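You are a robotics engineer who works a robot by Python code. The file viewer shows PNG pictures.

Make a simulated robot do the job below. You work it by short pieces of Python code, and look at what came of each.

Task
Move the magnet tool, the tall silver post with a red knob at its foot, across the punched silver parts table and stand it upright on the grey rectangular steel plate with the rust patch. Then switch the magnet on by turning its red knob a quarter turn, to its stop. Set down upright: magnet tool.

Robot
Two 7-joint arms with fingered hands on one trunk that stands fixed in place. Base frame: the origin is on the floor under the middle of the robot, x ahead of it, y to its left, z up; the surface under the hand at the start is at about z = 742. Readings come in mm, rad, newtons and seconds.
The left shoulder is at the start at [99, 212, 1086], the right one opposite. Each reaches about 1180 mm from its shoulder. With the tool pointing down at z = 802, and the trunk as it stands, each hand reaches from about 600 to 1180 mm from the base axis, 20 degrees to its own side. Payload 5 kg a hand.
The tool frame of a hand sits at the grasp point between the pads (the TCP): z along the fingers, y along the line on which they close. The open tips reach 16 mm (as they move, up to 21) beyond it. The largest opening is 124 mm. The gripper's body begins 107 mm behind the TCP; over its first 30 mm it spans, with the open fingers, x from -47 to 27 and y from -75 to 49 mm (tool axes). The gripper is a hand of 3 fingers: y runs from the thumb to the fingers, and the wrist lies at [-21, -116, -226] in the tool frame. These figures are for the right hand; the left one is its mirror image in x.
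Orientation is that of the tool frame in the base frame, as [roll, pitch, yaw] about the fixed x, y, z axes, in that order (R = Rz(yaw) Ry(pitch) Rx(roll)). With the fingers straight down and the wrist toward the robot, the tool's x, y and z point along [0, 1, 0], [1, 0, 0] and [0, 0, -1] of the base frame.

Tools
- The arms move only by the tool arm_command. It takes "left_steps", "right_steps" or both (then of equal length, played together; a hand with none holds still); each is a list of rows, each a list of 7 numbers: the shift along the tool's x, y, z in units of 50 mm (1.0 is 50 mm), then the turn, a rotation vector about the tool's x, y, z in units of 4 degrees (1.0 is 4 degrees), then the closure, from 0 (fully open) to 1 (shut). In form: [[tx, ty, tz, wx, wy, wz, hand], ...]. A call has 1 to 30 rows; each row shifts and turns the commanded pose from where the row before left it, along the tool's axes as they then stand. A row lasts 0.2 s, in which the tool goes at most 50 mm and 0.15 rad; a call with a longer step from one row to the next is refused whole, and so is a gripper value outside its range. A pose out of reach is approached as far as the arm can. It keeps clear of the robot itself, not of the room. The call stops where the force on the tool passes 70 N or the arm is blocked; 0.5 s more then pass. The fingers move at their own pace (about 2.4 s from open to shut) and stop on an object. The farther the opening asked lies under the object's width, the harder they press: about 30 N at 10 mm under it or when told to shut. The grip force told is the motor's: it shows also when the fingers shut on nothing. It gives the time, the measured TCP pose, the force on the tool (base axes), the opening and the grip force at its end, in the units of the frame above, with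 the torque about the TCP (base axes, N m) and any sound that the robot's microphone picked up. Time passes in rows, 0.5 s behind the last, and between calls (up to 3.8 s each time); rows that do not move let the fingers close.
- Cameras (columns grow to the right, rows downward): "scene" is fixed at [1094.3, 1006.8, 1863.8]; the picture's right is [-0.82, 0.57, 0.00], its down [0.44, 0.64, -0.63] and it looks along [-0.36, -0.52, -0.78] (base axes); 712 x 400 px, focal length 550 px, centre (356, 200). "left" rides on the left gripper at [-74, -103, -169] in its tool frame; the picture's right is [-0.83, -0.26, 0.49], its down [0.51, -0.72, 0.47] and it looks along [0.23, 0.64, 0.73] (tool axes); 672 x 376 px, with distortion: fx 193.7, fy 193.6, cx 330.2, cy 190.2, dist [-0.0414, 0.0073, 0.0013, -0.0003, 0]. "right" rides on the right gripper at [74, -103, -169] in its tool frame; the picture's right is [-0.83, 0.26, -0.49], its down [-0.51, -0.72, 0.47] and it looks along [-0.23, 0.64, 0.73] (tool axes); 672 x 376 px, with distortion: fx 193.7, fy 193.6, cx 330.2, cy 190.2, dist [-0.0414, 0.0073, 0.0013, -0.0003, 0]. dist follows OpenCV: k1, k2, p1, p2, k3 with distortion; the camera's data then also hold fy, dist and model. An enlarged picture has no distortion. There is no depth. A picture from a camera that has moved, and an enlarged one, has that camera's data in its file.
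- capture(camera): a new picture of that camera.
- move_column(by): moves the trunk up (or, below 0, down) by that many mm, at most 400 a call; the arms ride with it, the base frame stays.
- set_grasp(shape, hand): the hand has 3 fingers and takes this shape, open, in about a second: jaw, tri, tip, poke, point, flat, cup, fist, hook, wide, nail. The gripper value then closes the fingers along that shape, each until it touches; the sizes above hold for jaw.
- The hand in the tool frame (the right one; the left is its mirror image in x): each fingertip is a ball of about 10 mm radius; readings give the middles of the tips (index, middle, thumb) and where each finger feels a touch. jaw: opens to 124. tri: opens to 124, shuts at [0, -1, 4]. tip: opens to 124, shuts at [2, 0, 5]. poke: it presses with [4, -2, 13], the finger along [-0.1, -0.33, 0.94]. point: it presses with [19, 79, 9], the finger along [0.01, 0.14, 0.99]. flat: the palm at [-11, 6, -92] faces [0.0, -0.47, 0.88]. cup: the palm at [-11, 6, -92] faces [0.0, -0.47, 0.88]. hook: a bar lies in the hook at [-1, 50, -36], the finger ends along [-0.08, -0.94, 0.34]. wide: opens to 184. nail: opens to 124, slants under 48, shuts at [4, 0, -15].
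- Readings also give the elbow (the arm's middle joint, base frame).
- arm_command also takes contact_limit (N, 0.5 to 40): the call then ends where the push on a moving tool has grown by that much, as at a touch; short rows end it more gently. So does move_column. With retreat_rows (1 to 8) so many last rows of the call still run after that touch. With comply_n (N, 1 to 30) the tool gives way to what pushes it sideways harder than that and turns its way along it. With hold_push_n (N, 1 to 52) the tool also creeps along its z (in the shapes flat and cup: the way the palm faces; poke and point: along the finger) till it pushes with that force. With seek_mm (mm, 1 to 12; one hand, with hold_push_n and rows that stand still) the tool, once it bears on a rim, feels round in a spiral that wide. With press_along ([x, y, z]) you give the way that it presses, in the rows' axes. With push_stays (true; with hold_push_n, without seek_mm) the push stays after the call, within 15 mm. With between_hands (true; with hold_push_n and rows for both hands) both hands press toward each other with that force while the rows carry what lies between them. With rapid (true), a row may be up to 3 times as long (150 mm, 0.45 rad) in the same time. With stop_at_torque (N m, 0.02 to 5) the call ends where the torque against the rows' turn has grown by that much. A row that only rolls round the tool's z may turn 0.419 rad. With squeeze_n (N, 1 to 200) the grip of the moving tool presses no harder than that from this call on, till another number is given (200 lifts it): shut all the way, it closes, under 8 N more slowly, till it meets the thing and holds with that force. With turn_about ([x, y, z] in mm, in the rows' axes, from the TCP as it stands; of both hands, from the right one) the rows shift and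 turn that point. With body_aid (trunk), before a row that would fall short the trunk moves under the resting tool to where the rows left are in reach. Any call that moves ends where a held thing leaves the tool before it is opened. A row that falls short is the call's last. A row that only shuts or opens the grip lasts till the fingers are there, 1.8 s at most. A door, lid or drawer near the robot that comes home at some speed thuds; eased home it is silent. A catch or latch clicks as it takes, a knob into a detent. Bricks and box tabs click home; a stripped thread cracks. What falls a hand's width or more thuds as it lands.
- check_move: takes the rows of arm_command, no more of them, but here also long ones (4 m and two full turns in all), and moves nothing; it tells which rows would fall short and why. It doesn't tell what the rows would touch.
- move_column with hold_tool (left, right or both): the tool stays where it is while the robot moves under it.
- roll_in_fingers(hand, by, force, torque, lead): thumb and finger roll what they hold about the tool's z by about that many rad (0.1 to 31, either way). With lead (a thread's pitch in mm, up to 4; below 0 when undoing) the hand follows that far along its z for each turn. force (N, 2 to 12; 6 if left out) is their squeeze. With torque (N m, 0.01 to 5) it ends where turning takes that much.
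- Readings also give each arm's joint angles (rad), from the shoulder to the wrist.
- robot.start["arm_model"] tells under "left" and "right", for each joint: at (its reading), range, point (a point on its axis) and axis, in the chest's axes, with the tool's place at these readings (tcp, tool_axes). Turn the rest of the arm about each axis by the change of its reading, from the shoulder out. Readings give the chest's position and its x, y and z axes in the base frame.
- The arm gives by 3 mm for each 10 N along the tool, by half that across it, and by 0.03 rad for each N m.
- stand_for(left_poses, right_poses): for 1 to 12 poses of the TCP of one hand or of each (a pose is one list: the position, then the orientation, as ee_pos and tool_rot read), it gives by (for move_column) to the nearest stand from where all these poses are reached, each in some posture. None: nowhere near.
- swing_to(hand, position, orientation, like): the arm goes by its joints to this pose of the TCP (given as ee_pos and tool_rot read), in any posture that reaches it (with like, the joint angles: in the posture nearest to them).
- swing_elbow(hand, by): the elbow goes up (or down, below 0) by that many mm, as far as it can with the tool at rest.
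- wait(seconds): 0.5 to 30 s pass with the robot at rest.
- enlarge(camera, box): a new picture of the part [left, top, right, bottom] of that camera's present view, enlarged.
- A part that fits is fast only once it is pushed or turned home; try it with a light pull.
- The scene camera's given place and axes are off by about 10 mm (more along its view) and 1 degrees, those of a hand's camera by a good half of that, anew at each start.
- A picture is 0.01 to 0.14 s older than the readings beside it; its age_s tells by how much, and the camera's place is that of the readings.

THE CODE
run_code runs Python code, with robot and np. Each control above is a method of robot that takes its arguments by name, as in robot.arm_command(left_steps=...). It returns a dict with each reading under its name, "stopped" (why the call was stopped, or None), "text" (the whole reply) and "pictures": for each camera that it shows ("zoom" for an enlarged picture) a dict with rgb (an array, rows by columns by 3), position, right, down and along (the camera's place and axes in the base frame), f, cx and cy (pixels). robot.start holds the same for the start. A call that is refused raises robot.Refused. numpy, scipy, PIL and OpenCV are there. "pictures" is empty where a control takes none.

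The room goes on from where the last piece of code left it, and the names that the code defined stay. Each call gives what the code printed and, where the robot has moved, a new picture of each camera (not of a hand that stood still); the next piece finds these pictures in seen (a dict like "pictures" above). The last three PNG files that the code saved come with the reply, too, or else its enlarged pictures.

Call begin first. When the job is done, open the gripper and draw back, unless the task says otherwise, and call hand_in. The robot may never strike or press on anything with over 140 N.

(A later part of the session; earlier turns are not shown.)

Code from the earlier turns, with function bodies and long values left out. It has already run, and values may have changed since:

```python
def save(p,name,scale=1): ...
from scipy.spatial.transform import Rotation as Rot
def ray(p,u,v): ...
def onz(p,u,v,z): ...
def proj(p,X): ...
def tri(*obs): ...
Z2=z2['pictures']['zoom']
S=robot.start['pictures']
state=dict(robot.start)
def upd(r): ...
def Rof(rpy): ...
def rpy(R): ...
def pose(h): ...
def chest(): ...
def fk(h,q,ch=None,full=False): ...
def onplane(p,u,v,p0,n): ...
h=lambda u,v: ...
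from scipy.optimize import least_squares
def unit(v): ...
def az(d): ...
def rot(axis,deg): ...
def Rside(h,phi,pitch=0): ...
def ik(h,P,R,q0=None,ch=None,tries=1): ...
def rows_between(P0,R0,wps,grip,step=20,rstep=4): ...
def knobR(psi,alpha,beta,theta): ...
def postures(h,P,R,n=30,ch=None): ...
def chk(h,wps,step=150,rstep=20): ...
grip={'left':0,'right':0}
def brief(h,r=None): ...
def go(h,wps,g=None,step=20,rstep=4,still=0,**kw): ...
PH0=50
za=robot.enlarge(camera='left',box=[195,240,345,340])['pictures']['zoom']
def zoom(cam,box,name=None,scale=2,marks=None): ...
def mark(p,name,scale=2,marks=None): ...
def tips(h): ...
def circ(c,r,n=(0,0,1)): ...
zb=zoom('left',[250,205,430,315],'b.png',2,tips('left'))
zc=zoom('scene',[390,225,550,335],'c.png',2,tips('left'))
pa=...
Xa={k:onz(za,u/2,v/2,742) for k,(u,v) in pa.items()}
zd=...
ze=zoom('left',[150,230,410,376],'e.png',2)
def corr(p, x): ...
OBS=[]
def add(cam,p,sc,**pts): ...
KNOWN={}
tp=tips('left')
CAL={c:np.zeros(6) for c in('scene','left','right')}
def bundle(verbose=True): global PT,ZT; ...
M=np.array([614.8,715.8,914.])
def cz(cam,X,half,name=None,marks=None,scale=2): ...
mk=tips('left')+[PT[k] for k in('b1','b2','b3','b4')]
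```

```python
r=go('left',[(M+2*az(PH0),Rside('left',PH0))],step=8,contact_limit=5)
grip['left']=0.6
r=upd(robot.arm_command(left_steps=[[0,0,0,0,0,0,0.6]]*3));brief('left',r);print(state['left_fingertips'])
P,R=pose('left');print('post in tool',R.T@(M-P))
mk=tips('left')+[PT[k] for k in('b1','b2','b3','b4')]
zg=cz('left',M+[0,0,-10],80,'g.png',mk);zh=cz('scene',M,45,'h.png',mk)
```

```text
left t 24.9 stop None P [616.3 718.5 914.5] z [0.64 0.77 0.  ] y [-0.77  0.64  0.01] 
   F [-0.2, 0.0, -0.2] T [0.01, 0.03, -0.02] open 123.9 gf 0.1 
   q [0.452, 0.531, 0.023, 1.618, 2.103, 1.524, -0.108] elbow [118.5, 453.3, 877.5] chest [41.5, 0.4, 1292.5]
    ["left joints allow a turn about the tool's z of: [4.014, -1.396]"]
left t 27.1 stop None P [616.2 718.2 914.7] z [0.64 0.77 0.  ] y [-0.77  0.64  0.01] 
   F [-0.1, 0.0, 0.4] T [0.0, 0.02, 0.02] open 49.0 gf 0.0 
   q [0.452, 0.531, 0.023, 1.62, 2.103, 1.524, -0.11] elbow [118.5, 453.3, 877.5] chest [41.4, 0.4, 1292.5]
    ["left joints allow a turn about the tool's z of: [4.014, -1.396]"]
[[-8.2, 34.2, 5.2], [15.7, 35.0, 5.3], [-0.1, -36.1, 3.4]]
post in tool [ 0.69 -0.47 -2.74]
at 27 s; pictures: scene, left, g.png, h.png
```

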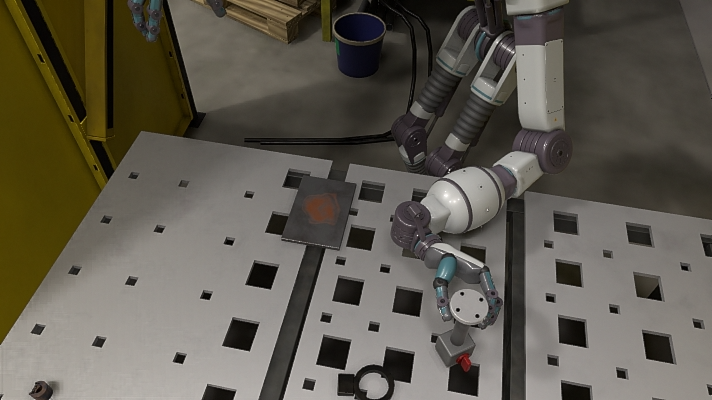

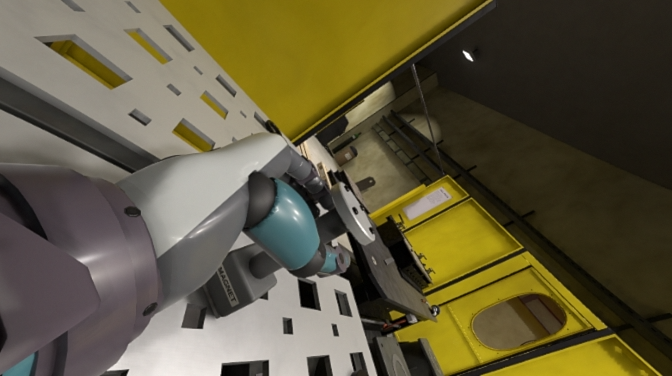

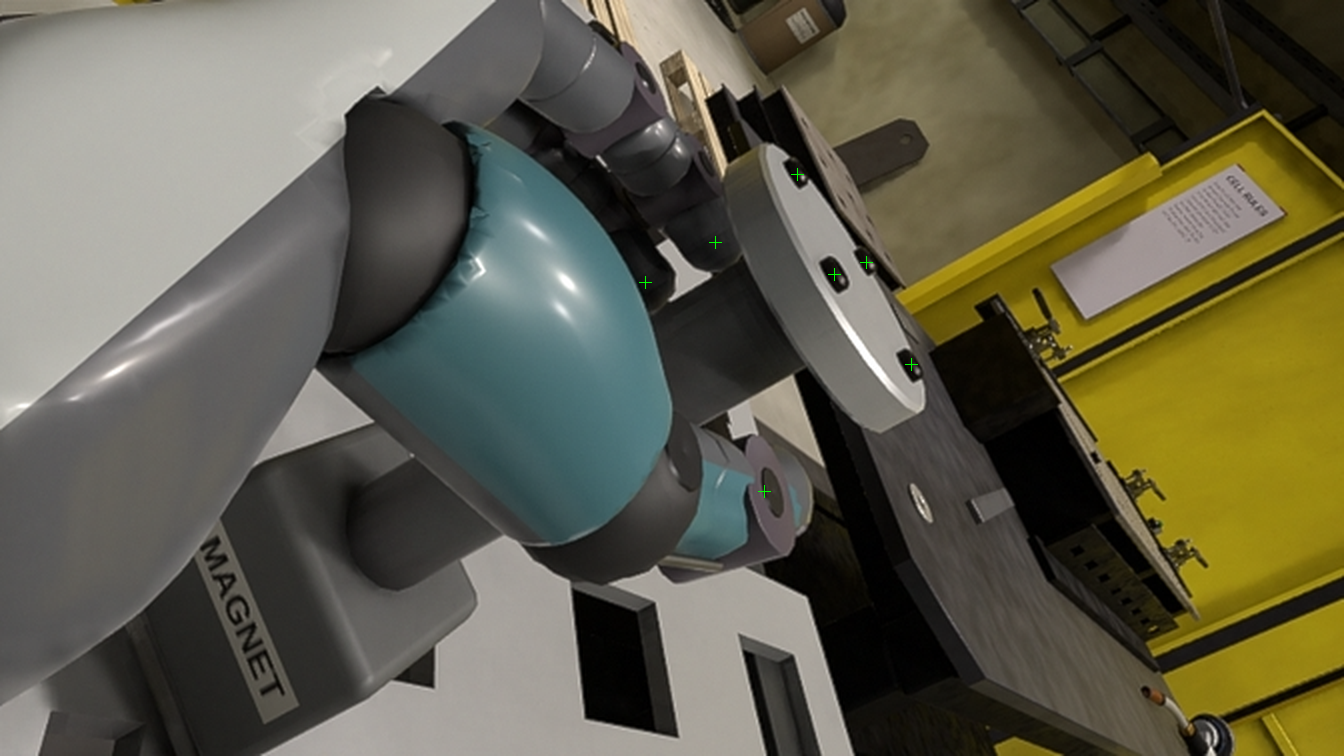

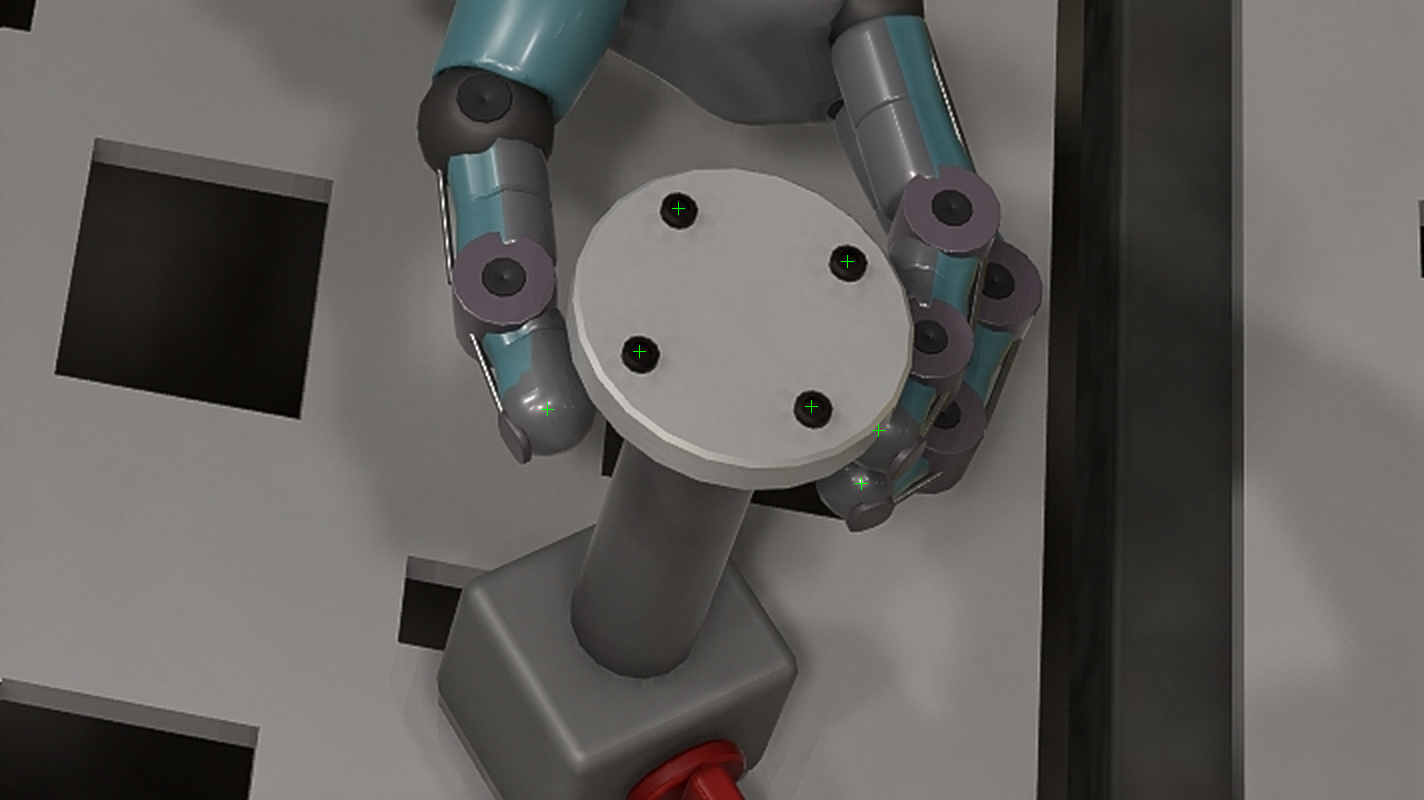

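```python
r=upd(robot.arm_command(left_steps=[[0,0,-0.06,0,0,0,0.6],[0,0,0,0,0,0,0.6]]+[[0,0,0,0,0,0,g] for g in (0.66,0.72,0.76,0.8,0.85,1,1,1,1)]))
grip['left']=1;brief('left',r);print(r['text'])
P,R=pose('left');print('post in tool',R.T@(M-P))
mk=tips('left')+[PT[k] for k in('b1','b2','b3','b4')]
zg=cz('left',M+[0,0,-10],80,'g.png',mk);zh=cz('scene',M+[0,0,-50],45,'h.png',mk)
```

```text
left t 30.3 stop None P [615.2 716.1 914.2] z [0.64 0.77 0.  ] y [-0.77  0.64  0.01] 
   F [2.7, -1.5, 1.0] T [0.02, -0.01, 0.0] open 26.3 gf 29.8 
   q [0.45, 0.529, 0.023, 1.625, 2.1, 1.527, -0.112] elbow [114.9, 454.0, 873.1] chest [41.7, 0.3, 1292.5]
    ["left joints allow a turn about the tool's z of: [4.014, -1.396]"]
t: 30.3
left_ee_pos: [615.2, 716.1, 914.2]
left_tool_rot: [1.226, 1.564, 2.099]
left_force: [2.7, -1.5, 1.0]
left_mean force: [1.18, -0.2, 0.24]
left_torque: [0.02, -0.01, 0.0]
left_opening: 26.3
left_grasp_force: 29.8
left_shape: jaw
left_fingertips: [[-7.1, 22.7, 4.4], [15.1, 23.4, 3.8], [-0.4, -20.7, 2.8]]
left_touch: [[-6.5, 14.7, 3.5], [15.2, 16.5, 2.2], [0.1, -14.4, 1.0]]
left_joint angles: [0.45, 0.529, 0.023, 1.625, 2.1, 1.527, -0.112]
left_elbow: [114.9, 454.0, 873.1]
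right_ee_pos: [830.2, 51.3, 1270.6]
right_tool_rot: [3.139, 0.001, 1.572]
right_force: [1.6, -0.2, 0.5]
right_mean force: [-0.2, 0.13, 0.02]
right_torque: [-0.01, -0.02, 0.01]
right_opening: 123.8
right_grasp_force: 0.0
right_shape: jaw
right_fingertips: [[9.6, 70.8, 4.4], [-16.1, 72.9, 5.0], [0.1, -71.7, 2.2]]
right_joint angles: [1.698, 0.07, -0.639, 1.477, 0.452, -1.958, 0.684]
right_elbow: [530.4, -222.5, 1183.4]
left joints allow a turn about the tool's z of: [4.014, -1.396]
trunk travel left (down, up): [-475.0, 88.0]
chest position: [41.7, 0.3, 1292.5]
chest axes: [[0.9213, 0.0, -0.389], [0.0, 1.0, 0.0001], [0.389, -0.0001, 0.9213]]
post in tool [ 0.2   0.11 -0.49]
at 30 s; pictures: scene, left, g.png, h.png
```

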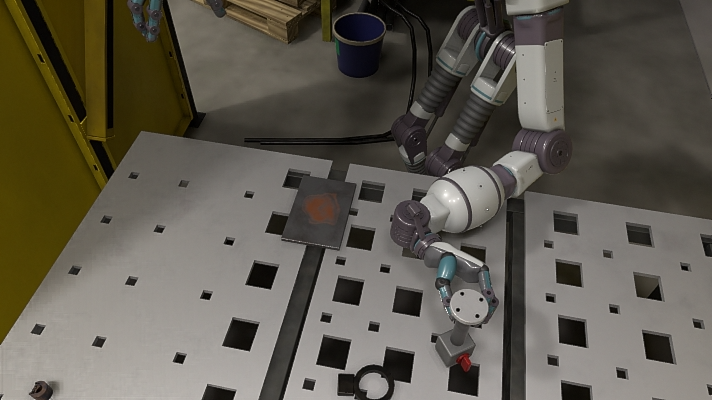

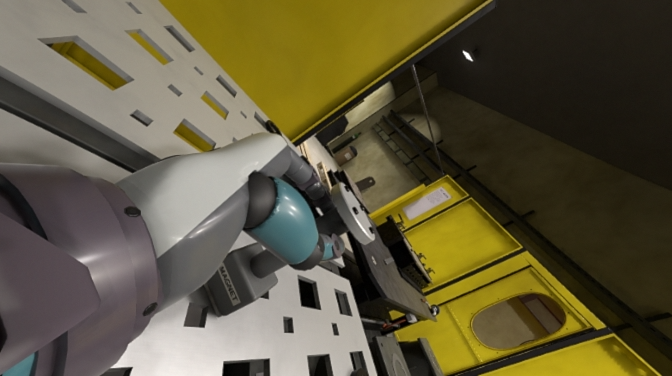

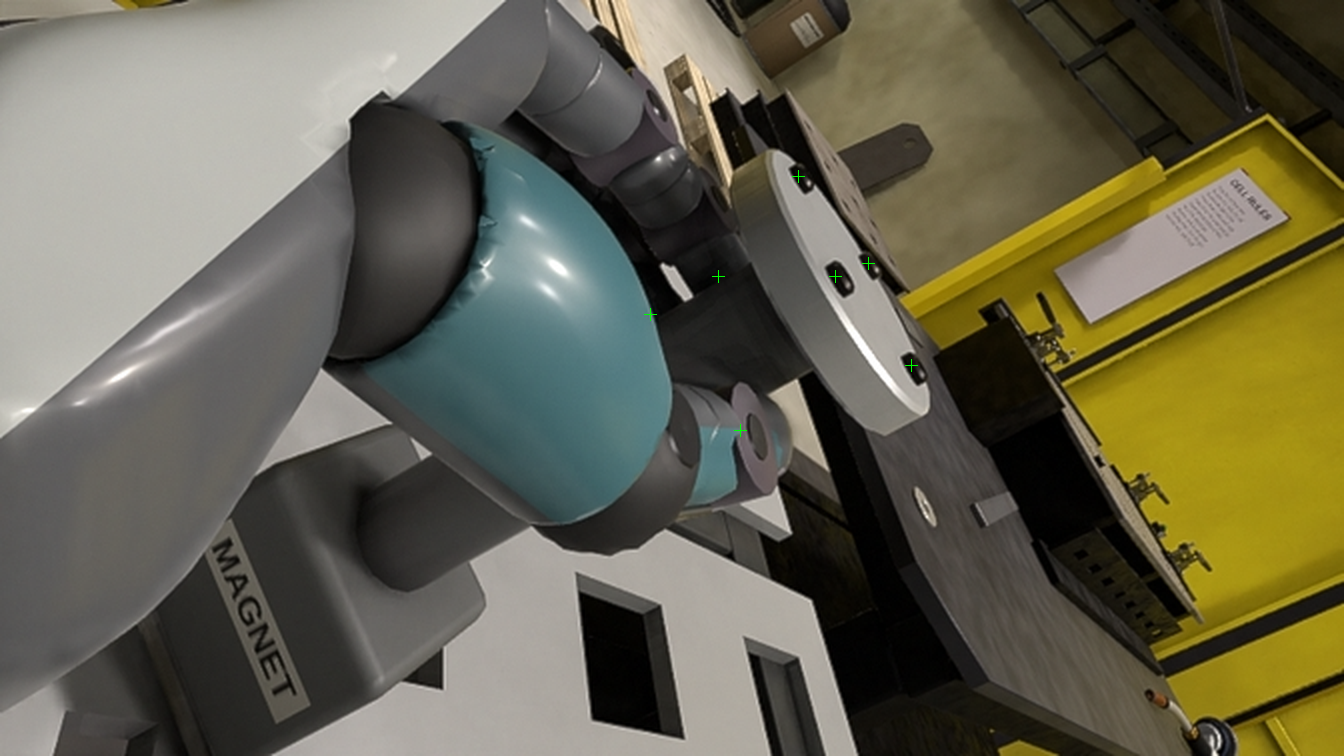

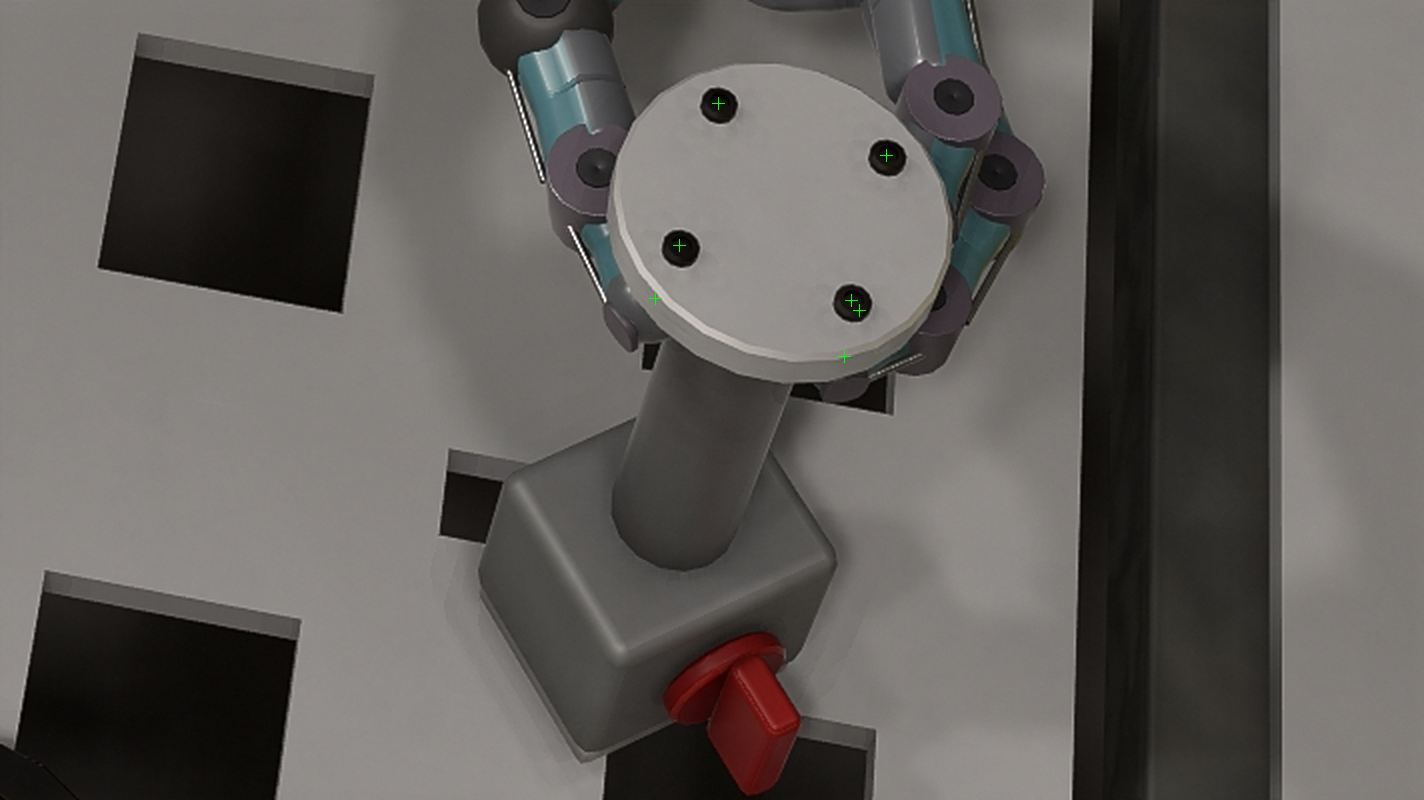

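```python
q=corr(zh,CAL['scene']);hh=lambda u,v:(q,u/2,v/2)
A=onz(*hh(584,765),ZT);B=onz(*hh(479,595),ZT);C=onz(*hh(787,659),ZT)
print(A,B,C,np.linalg.norm(A-B))
d=PT['b3']-PT['b2']+PT['b4']-PT['b1'];print('bolt dir',np.degrees(np.arctan2(d[1],d[0])))
n=unit(A-B);print('n',np.degrees(np.arctan2(n[1],n[0])),'AC',np.degrees(np.arctan2((C-A)[1],(C-A)[0]))-90)
ex=np.cross([0,0,1],n);c0=np.array([M[0],M[1],ZT])
loc=lambda X:np.array([(X-c0)@n,(X-c0)@ex,X[2]-ZT])
print('A',loc(A),'B',loc(B))
for nm,uv,s in [('top tip',(786,727),0),('top root',(746,660),0),('bot tip',(761,792),0),('near top tip',(775,733),-4),('near bot root',(708,725),-5)]:
    print(nm,loc(onplane(*hh(*uv),c0+ex*s,ex)))
G0=pose('left')
r=go('left',[(G0[0]+[0,0,22],Rside('left',PH0))],step=3,still=4);print(r['left_mean force'],r.get('left_touch'))
zg=cz('left',M+[0,0,-10],80,'g.png');zh2=cz('scene',M+[0,0,-40],45,'h.png')
```

```text
[645.75 735.97 740.47] [639.1  687.72 740.47] [586.21 742.89 740.47] 48.70127965529415
bolt dir 35.94422036318456
n 82.15927528932856 AC 83.36837172826458
A [ 24.2  -27.91   0.  ] B [-24.5  -27.91   0.  ]
top tip [52.83 -0.   54.17]
top root [35.49 -0.   55.96]
bot tip [53.69 -0.   18.42]
near top tip [53.54 -4.   56.32]
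near bot root [36.2  -5.   25.56]
left t 33.6 stop None P [614.1 715.8 935.6] z [ 0.64  0.77 -0.01] y [-0.77  0.64 -0.  ] 
   F [-0.7, -0.1, -21.1] T [-0.11, -0.1, 0.01] open 26.0 gf 29.7 
   q [0.449, 0.538, 0.042, 1.681, 2.124, 1.541, -0.162] elbow [115.4, 457.2, 875.4] chest [42.5, 1.4, 1292.0]
    ["left joints allow a turn about the tool's z of: [4.014, -1.571]"]
[0.03, -0.01, -20.7] [[-5.4, 15.1, 3.0], [16.1, 17.0, 2.3], [5.5, -13.0, 0.2]]
at 34 s; pictures: scene, left, g.png, h.png
```

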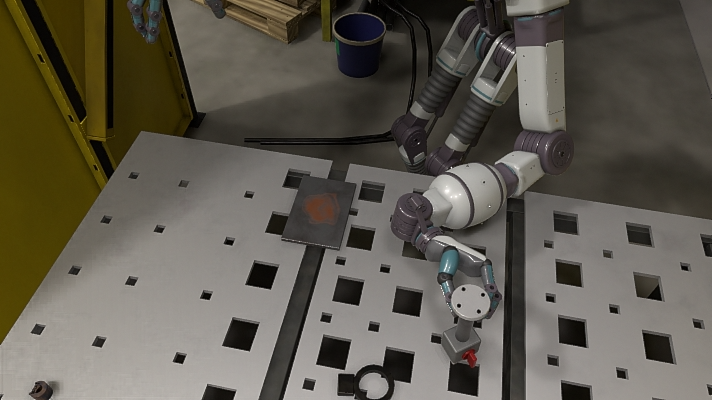

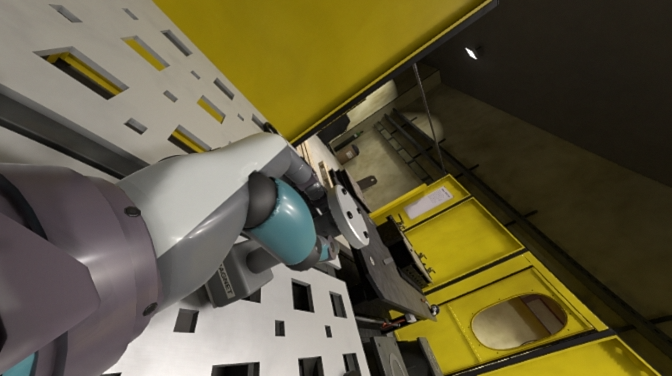

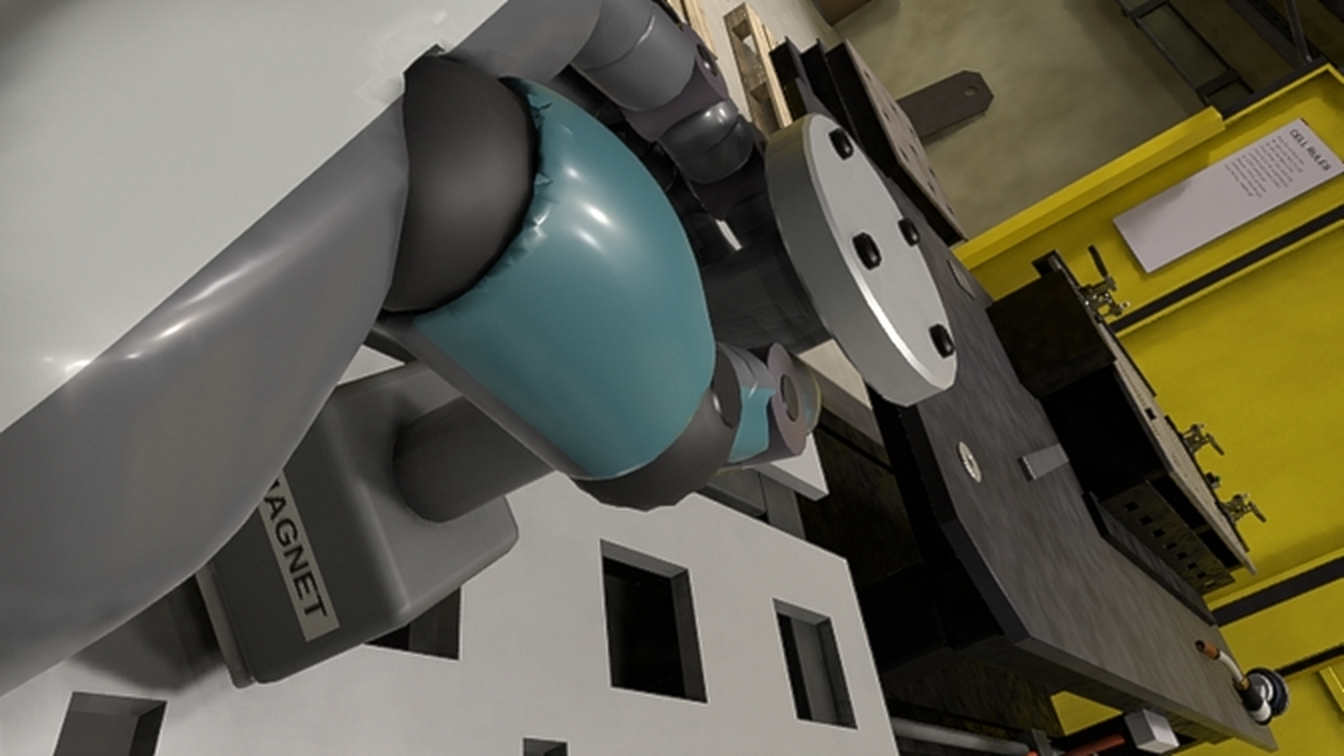

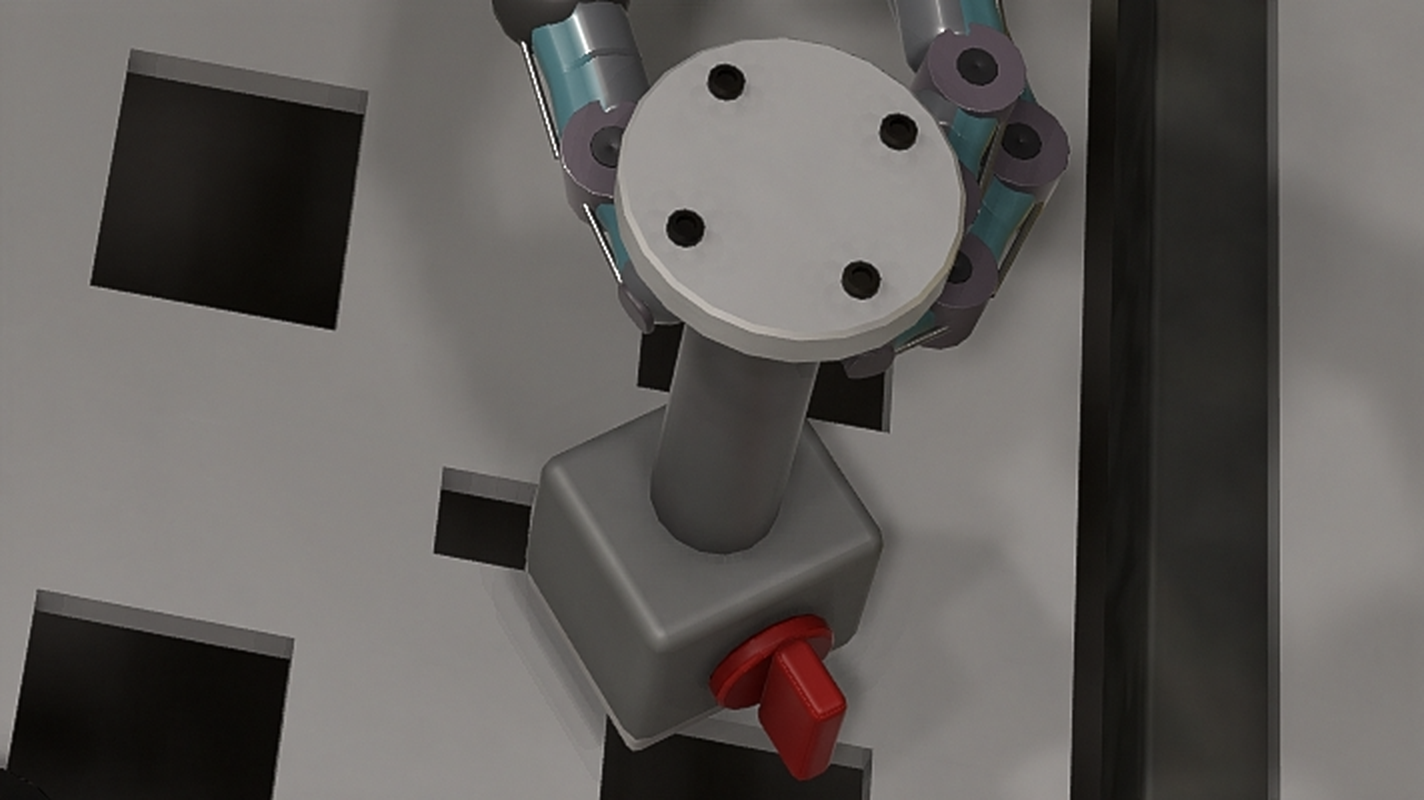

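```python
r=go('left',[(G0[0]+[0,0,55],Rside('left',PH0))],step=4,still=2);print(r['left_mean force'],r.get('left_touch'),r['left_fingertips'])
za1=zoom('left',[200,150,420,330],'g.png')
r=upd(robot.wait(seconds=3));print(r['left_force'],r.get('left_touch'),r['left_fingertips'])
za2=zoom('left',[200,150,420,330],'h.png')
PC=np.mean([PT[k] for k in('p1','p2','p3','p4')],0);print(PC)
PH1=-105;T=np.r_[PC[:2]+8*az(-73)[:2],G0[0][2]+55]
P0=pose('left')[0]
path=lambda s:(P0+(T-P0)*s,Rside('left',PH0+(PH1-PH0)*s))
r,rows=chk('left',[path(s) for s in np.linspace(0,1,21)[1:]]+[(T-[0,0,50],Rside('left',PH1))]);print(r['text'])
```

```text
left t 35.9 stop None P [616.1 715.8 967.3] z [ 0.64  0.77 -0.  ] y [-0.77  0.64  0.  ] 
   F [0.9, -0.3, -21.4] T [-0.13, -0.14, -0.03] open 26.0 gf 29.9 
   q [0.461, 0.553, 0.052, 1.726, 2.138, 1.559, -0.22] elbow [118.7, 464.9, 882.9] chest [42.6, 1.5, 1292.1]
    ["left joints allow a turn about the tool's z of: [4.189, -1.571]"]
[-0.05, 0.22, -20.54] [[-6.0, 15.3, 3.2], [16.3, 17.4, 2.0], [5.5, -13.1, -0.5]] [[-5.9, 21.7, 4.5], [16.2, 24.9, 3.5], [7.2, -20.1, 2.9]]
[0.4, -0.6, -20.3] [[-6.8, 16.6, 3.0], [16.1, 17.5, 2.4], [6.1, -13.1, 0.5]] [[-5.9, 21.7, 4.5], [16.2, 24.9, 3.5], [7.2, -20.1, 2.9]]
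[648.09 223.77 752.45]
every row is in reach
left fingertips at the last pose, as now bent (base frame): [[669.0, 207.0, 926.0], [671.0, 206.0, 904.0], [629.0, 220.0, 913.0]]
at 39 s; pictures: scene, left, g.png, h.png
```

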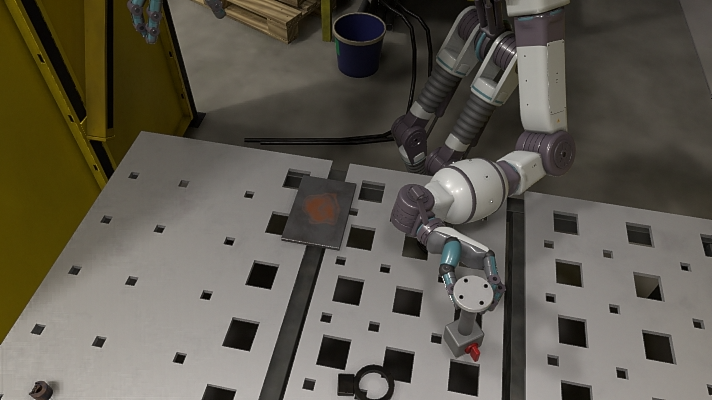

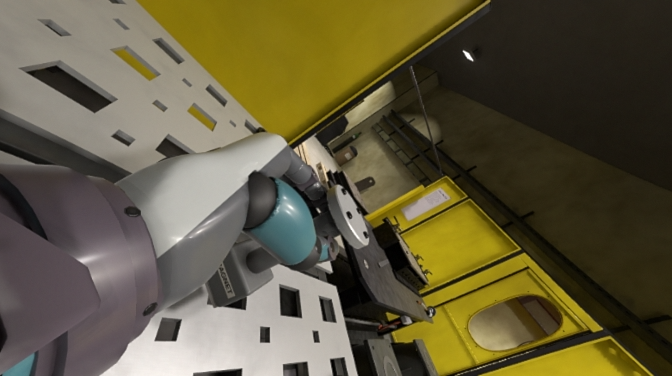

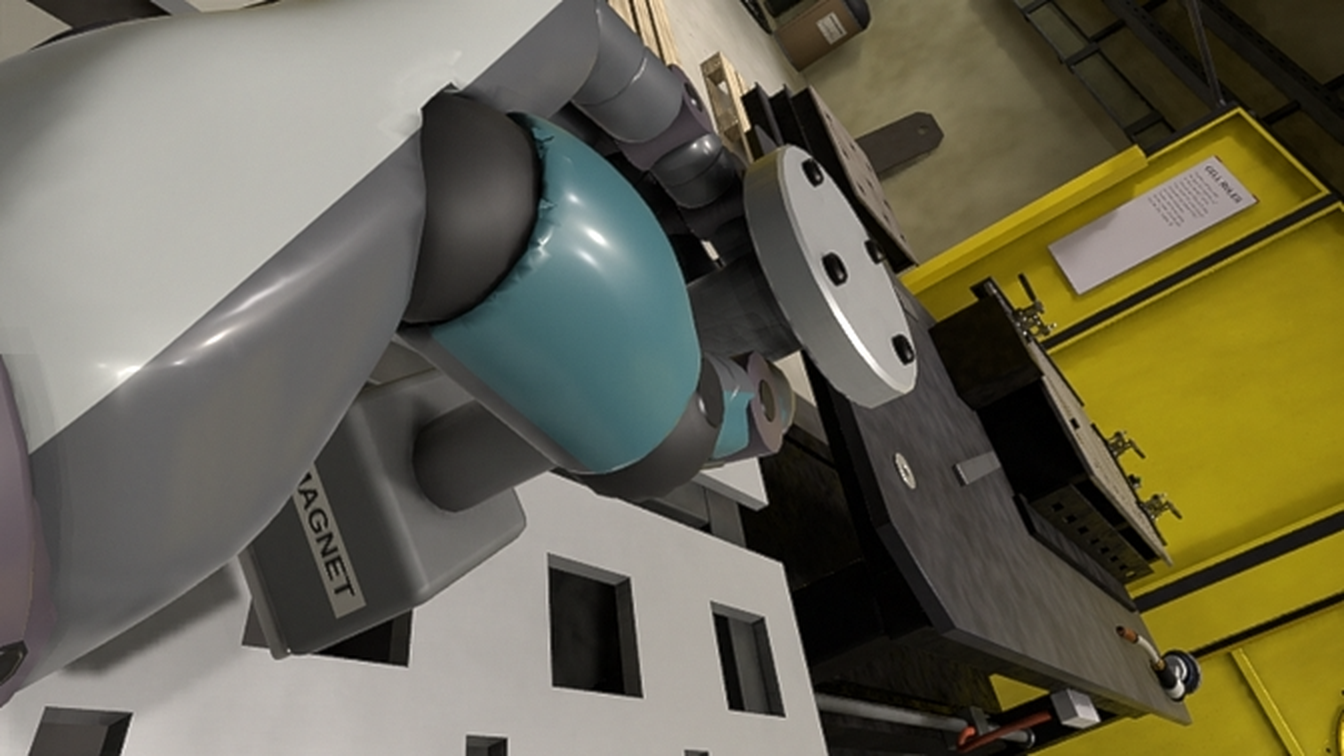

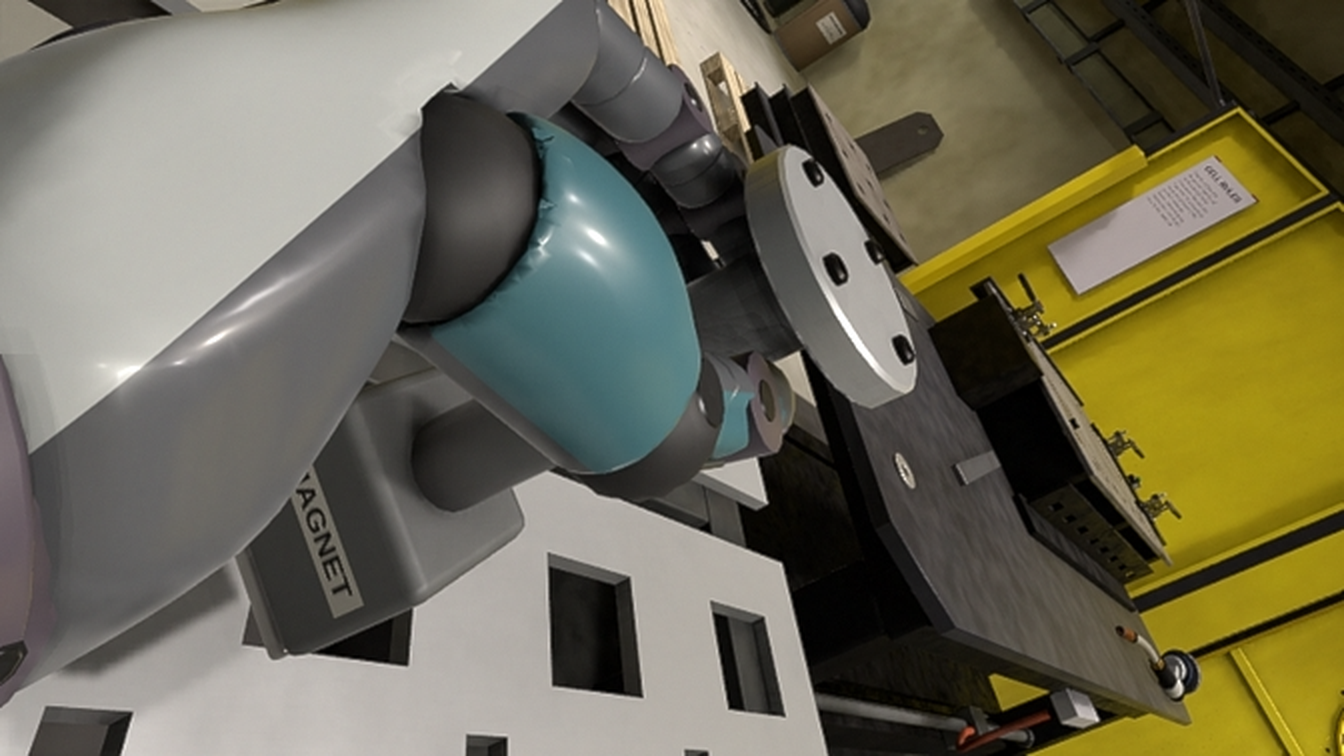

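```python
def carry(s0,s1,n=28):
    t=np.linspace(0,1,n+1)[1:];v=np.minimum(1,np.minimum(t,1-t+1/n)*n/4);c=np.cumsum(v)/v.sum()
    P,R=pose('left');Pa,Ra=path(s0)
    wps=[(path(s0+(s1-s0)*x)[0]+(P-Pa)*(1-x),path(s0+(s1-s0)*x)[1]) for x in c]
    r=go('left',wps,step=40,rstep=8);print(r.get('left_touch'),r['left_fingertips']);return r
r=carry(0,0.33)
```

```text
left t 45.0 stop None P [625.4 550.5 967.5] z [ 1.   -0.02 -0.  ] y [ 0.02  1.   -0.  ] 
   F [-0.5, -0.7, -20.6] T [-0.18, 0.02, 0.01] open 25.7 gf 29.7 
   q [0.023, 0.791, 0.058, 2.084, 2.344, 0.948, -0.038] elbow [-31.9, 553.6, 960.2] chest [42.5, 1.0, 1292.4]
    ["left joints allow a turn about the tool's z of: [4.014, -0.524]"]
[[-6.2, 15.3, 2.0], [16.4, 17.1, 1.6], [6.9, -12.8, 0.2]] [[-5.8, 21.3, 3.9], [16.2, 24.9, 3.5], [8.2, -19.6, 2.2]]
at 45 s; pictures: scene, left
```

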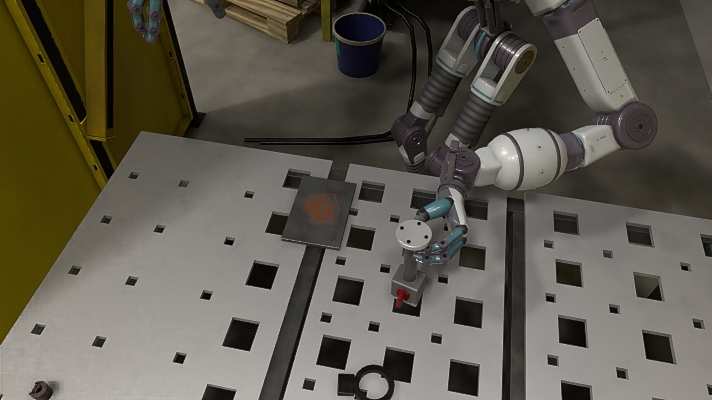

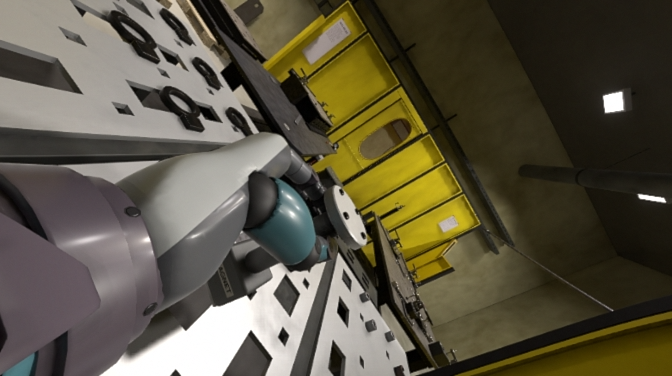

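```python
r=carry(0.33,0.66)
```

```text
left t 51.1 stop None P [638.  387.  967.9] z [ 0.61 -0.79 -0.  ] y [0.79 0.61 0.  ] 
   F [0.4, 0.4, -20.1] T [-0.09, 0.17, 0.01] open 25.7 gf 30.1 
   q [0.021, 0.785, 0.154, 1.993, 2.066, -0.082, 0.281] elbow [-29.1, 555.0, 962.2] chest [43.2, 2.0, 1292.8]
    ["left joints allow a turn about the tool's z of: [3.316, -2.269]"]
[[-6.3, 15.4, 2.0], [16.6, 16.9, 2.5], [8.1, -12.3, 0.2]] [[-7.1, 21.5, 3.8], [16.1, 23.2, 4.1], [8.2, -19.6, 2.2]]
at 51 s; pictures: scene, left
```

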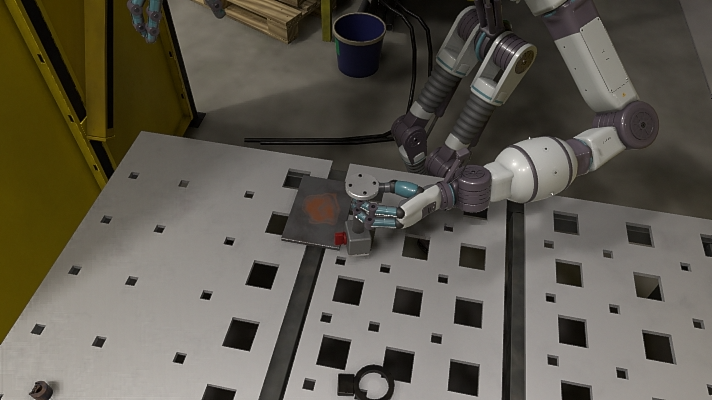

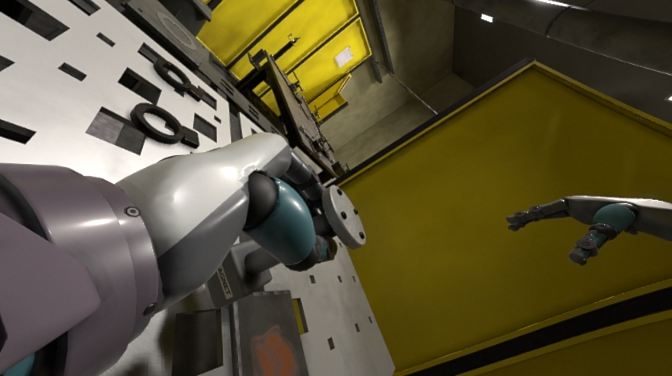

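```python
r=carry(0.66,1.0)
P,R=pose('left')
zg=cz('left',P+[0,0,-60],100,'g.png');zh2=cz('scene',P+[0,0,-90],55,'h.png')
```

```text
left t 57.1 stop None P [651.1 213.2 971. ] z [-0.25 -0.97  0.  ] y [ 0.97 -0.25  0.  ] 
   F [-0.2, 0.5, -21.0] T [0.11, 0.15, -0.01] open 25.3 gf 30.2 
   q [0.565, 0.702, -0.166, 1.648, 2.218, -1.009, 0.133] elbow [153.8, 515.4, 926.4] chest [43.4, -0.2, 1292.0]
    ["left joints allow a turn about the tool's z of: [1.745, -2.793]"]
[[-6.4, 14.8, 1.8], [16.1, 16.4, 2.1], [8.1, -11.9, 0.0]] [[-7.1, 21.5, 3.8], [15.3, 23.1, 3.6], [8.2, -19.6, 2.2]]
at 57 s; pictures: scene, left, g.png, h.png
```

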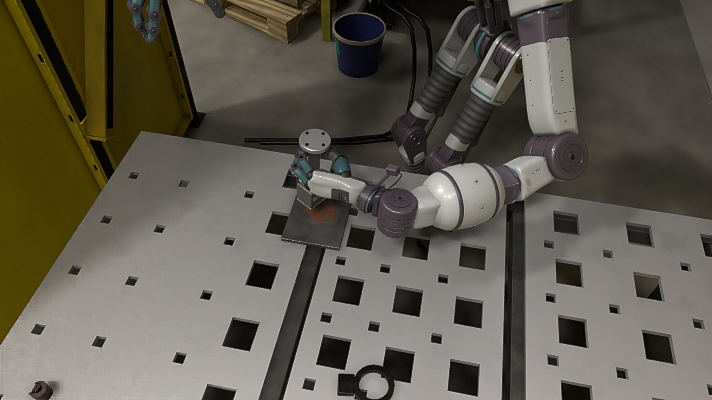

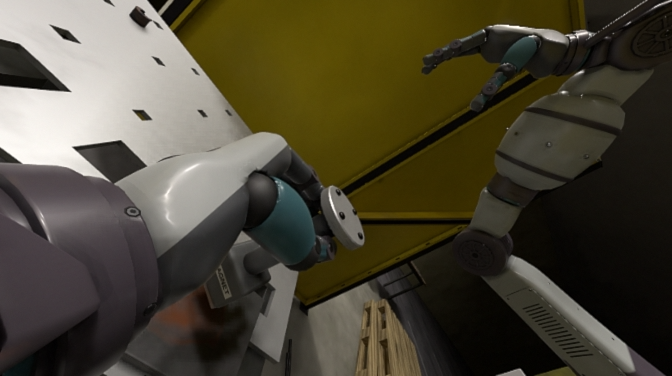

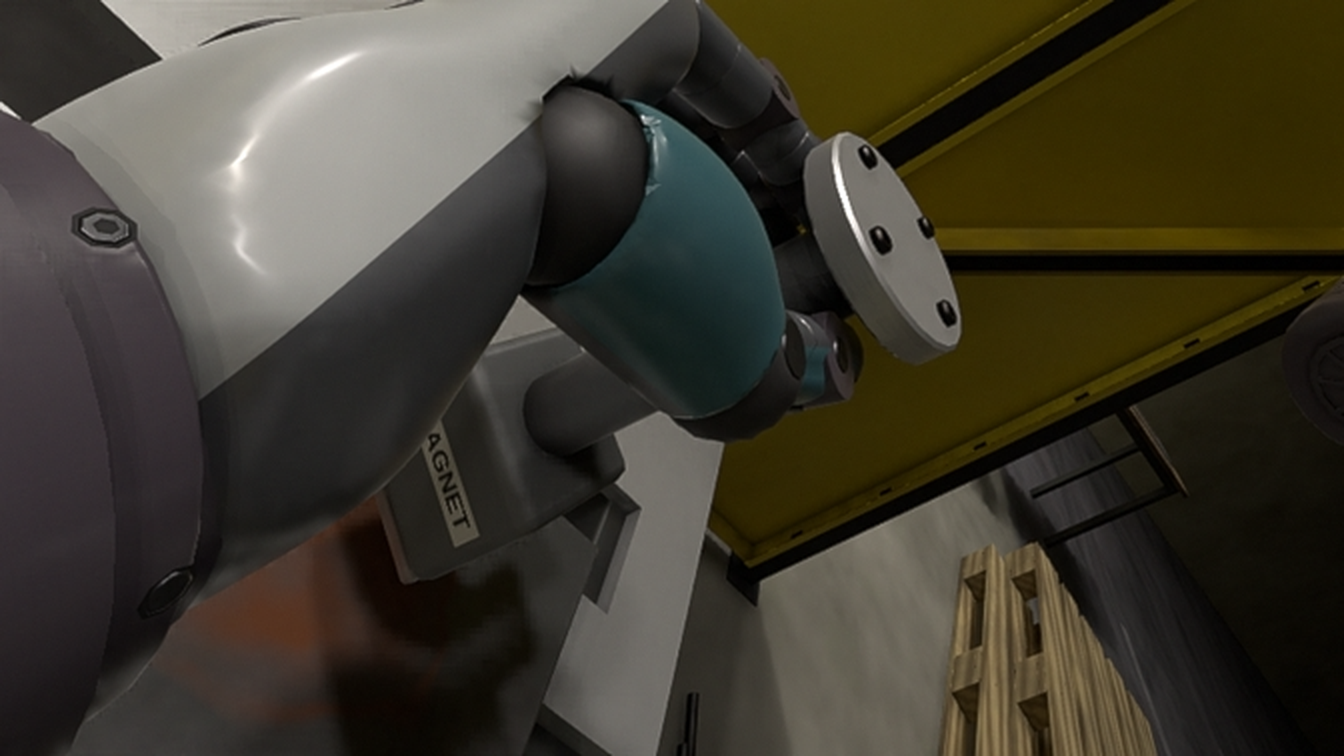

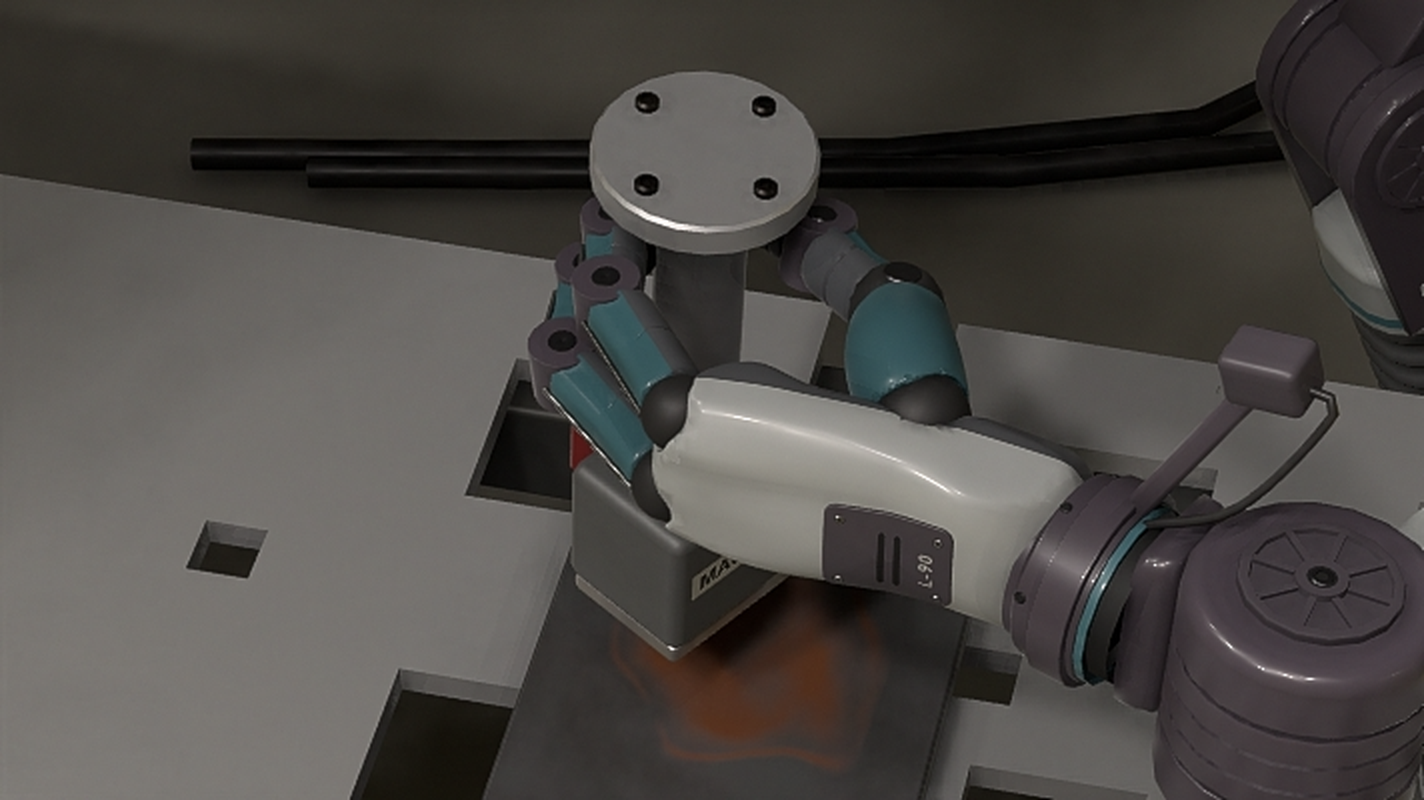

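```python
MOD=dict(b1=(-26,0,216),b2=(0,26,216),b3=(26,0,216),b4=(0,-26,216),c_br=(-24.5,-28,0),c_bl=(-24.5,28,0),c_fl=(24.5,28,0),c_fr=(24.5,-28,0))
def fitpose(obs,P0,R0):
    def f(x):
        R=Rot.from_rotvec(x[3:]).as_matrix()@R0;res=[]
        for p,k,u,v in obs:
            X=P0+x[:3]+R@np.array(MOD[k] if isinstance(k,str) else k)
            res+=list((proj(p,X)-[u/2,v/2])*np.linalg.norm(X-p['position'])/p['f'])
        return np.array(res)
    o=least_squares(f,np.zeros(6),x_scale=[1,1,1,.01,.01,.01]);print('res',o.fun.round(1))
    return P0+o.x[:3],Rot.from_rotvec(o.x[3:]).as_matrix()@R0
a=corr(zg,CAL['left']);b=corr(zh2,CAL['scene'])
MP,MR=fitpose([(a,'b2',869,156),(a,'b1',881,239),(a,'b3',926,227),(a,'b4',948,313),(a,'c_br',405,582),(b,'b3',647,101),(b,'b1',766,187),(b,'b2',646,184),(b,'b4',764,105),(b,'c_bl',673,662),(b,'c_fl',577,587)],np.array([650,215,790.]),rot([0,0,1],-73))
print(MP,MR[:,2],'tilt',np.degrees(np.arccos(MR[2,2])),'knob az',np.degrees(np.arctan2(MR[1,0],MR[0,0])))
```

```text
res [ 0.7  0.6  0.8 -0.   1.3  0.3  0.6 -0.4  0.6  0.8  0.   0.5 -0.5  0.9
 -0.2  0.4 -0.1  0.8 -0.1  1.6 -0.7 -0. ]
[663.27 207.3  788.02] [-0.06  0.05  1.  ] tilt 4.380726839497924 knob az -76.70591421076143
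at 57 s; pictures: none, as the robot has not moved
```

```python
P,R=pose('left')
ax=np.cross(MR[:,2],[0,0,1]);Q=rot(ax,4.0)
R1=Q@R;bot=P+Q@(MP-P);print(bot)
P1=P+np.array([650.5,218,761])-bot
r=go('left',[(P+[0,0,-5],R1),(P1,R1)],step=3,rstep=0.7,still=3);print(r['left_mean force'])
r=go('left',[(P1-[0,0,16],R1)],step=0.8,contact_limit=8);print(r.get('left_touch'),r['left_fingertips'])
r=upd(robot.wait(seconds=1));print(r['left_force'],r['left_torque'])
P,R=pose('left')
zg=cz('left',P+[0,0,-60],100,'g.png');zh2=cz('scene',P+[0,0,-90],55,'h.png')
```

```text
[653.21 215.21 787.55]
left t 61.4 stop None P [650.2 219.3 941.9] z [-0.26 -0.96 -0.03] y [ 0.96 -0.26 -0.06] 
   F [0.5, 0.0, -21.1] T [-0.01, 0.11, 0.02] open 25.6 gf 30.3 
   q [0.569, 0.724, -0.202, 1.618, 2.203, -1.016, 0.145] elbow [157.7, 522.0, 931.9] chest [43.0, 0.5, 1291.3]
    ["left joints allow a turn about the tool's z of: [1.745, -2.793]"]
[-0.27, 0.1, -20.97]
left t 64.3 stop stopped in row 12 (left hand): the force on the tool changed by as much as was asked; the commanded pose now lies on the row's line, as far along as the tool got P [646.8 217.3 939. ] z [-0.25 -0.97 -0.03] y [ 0.97 -0.25 -0.06] 
   F [1.2, -0.7, -15.4] T [-0.02, 0.02, 0.0] open 25.3 gf 29.9 
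   q [0.557, 0.723, -0.199, 1.625, 2.197, -1.004, 0.145] elbow [151.1, 524.1, 928.8] chest [42.7, 0.4, 1291.3]
    ["left joints allow a turn about the tool's z of: [1.745, -2.793]", "stopped in row 12 (left hand): the force on the tool changed by as much as was asked; the commanded pose now lies on the row's line, as far along as the tool got"]
[[-6.0, 14.1, 1.4], [15.9, 16.6, 2.2], [7.6, -11.7, -0.2]] [[-7.1, 21.5, 3.8], [15.3, 24.0, 4.1], [9.0, -19.7, 1.8]]
[0.9, 0.7, -16.9] [-0.02, 0.08, 0.01]
at 65 s; pictures: scene, left, g.png, h.png
```

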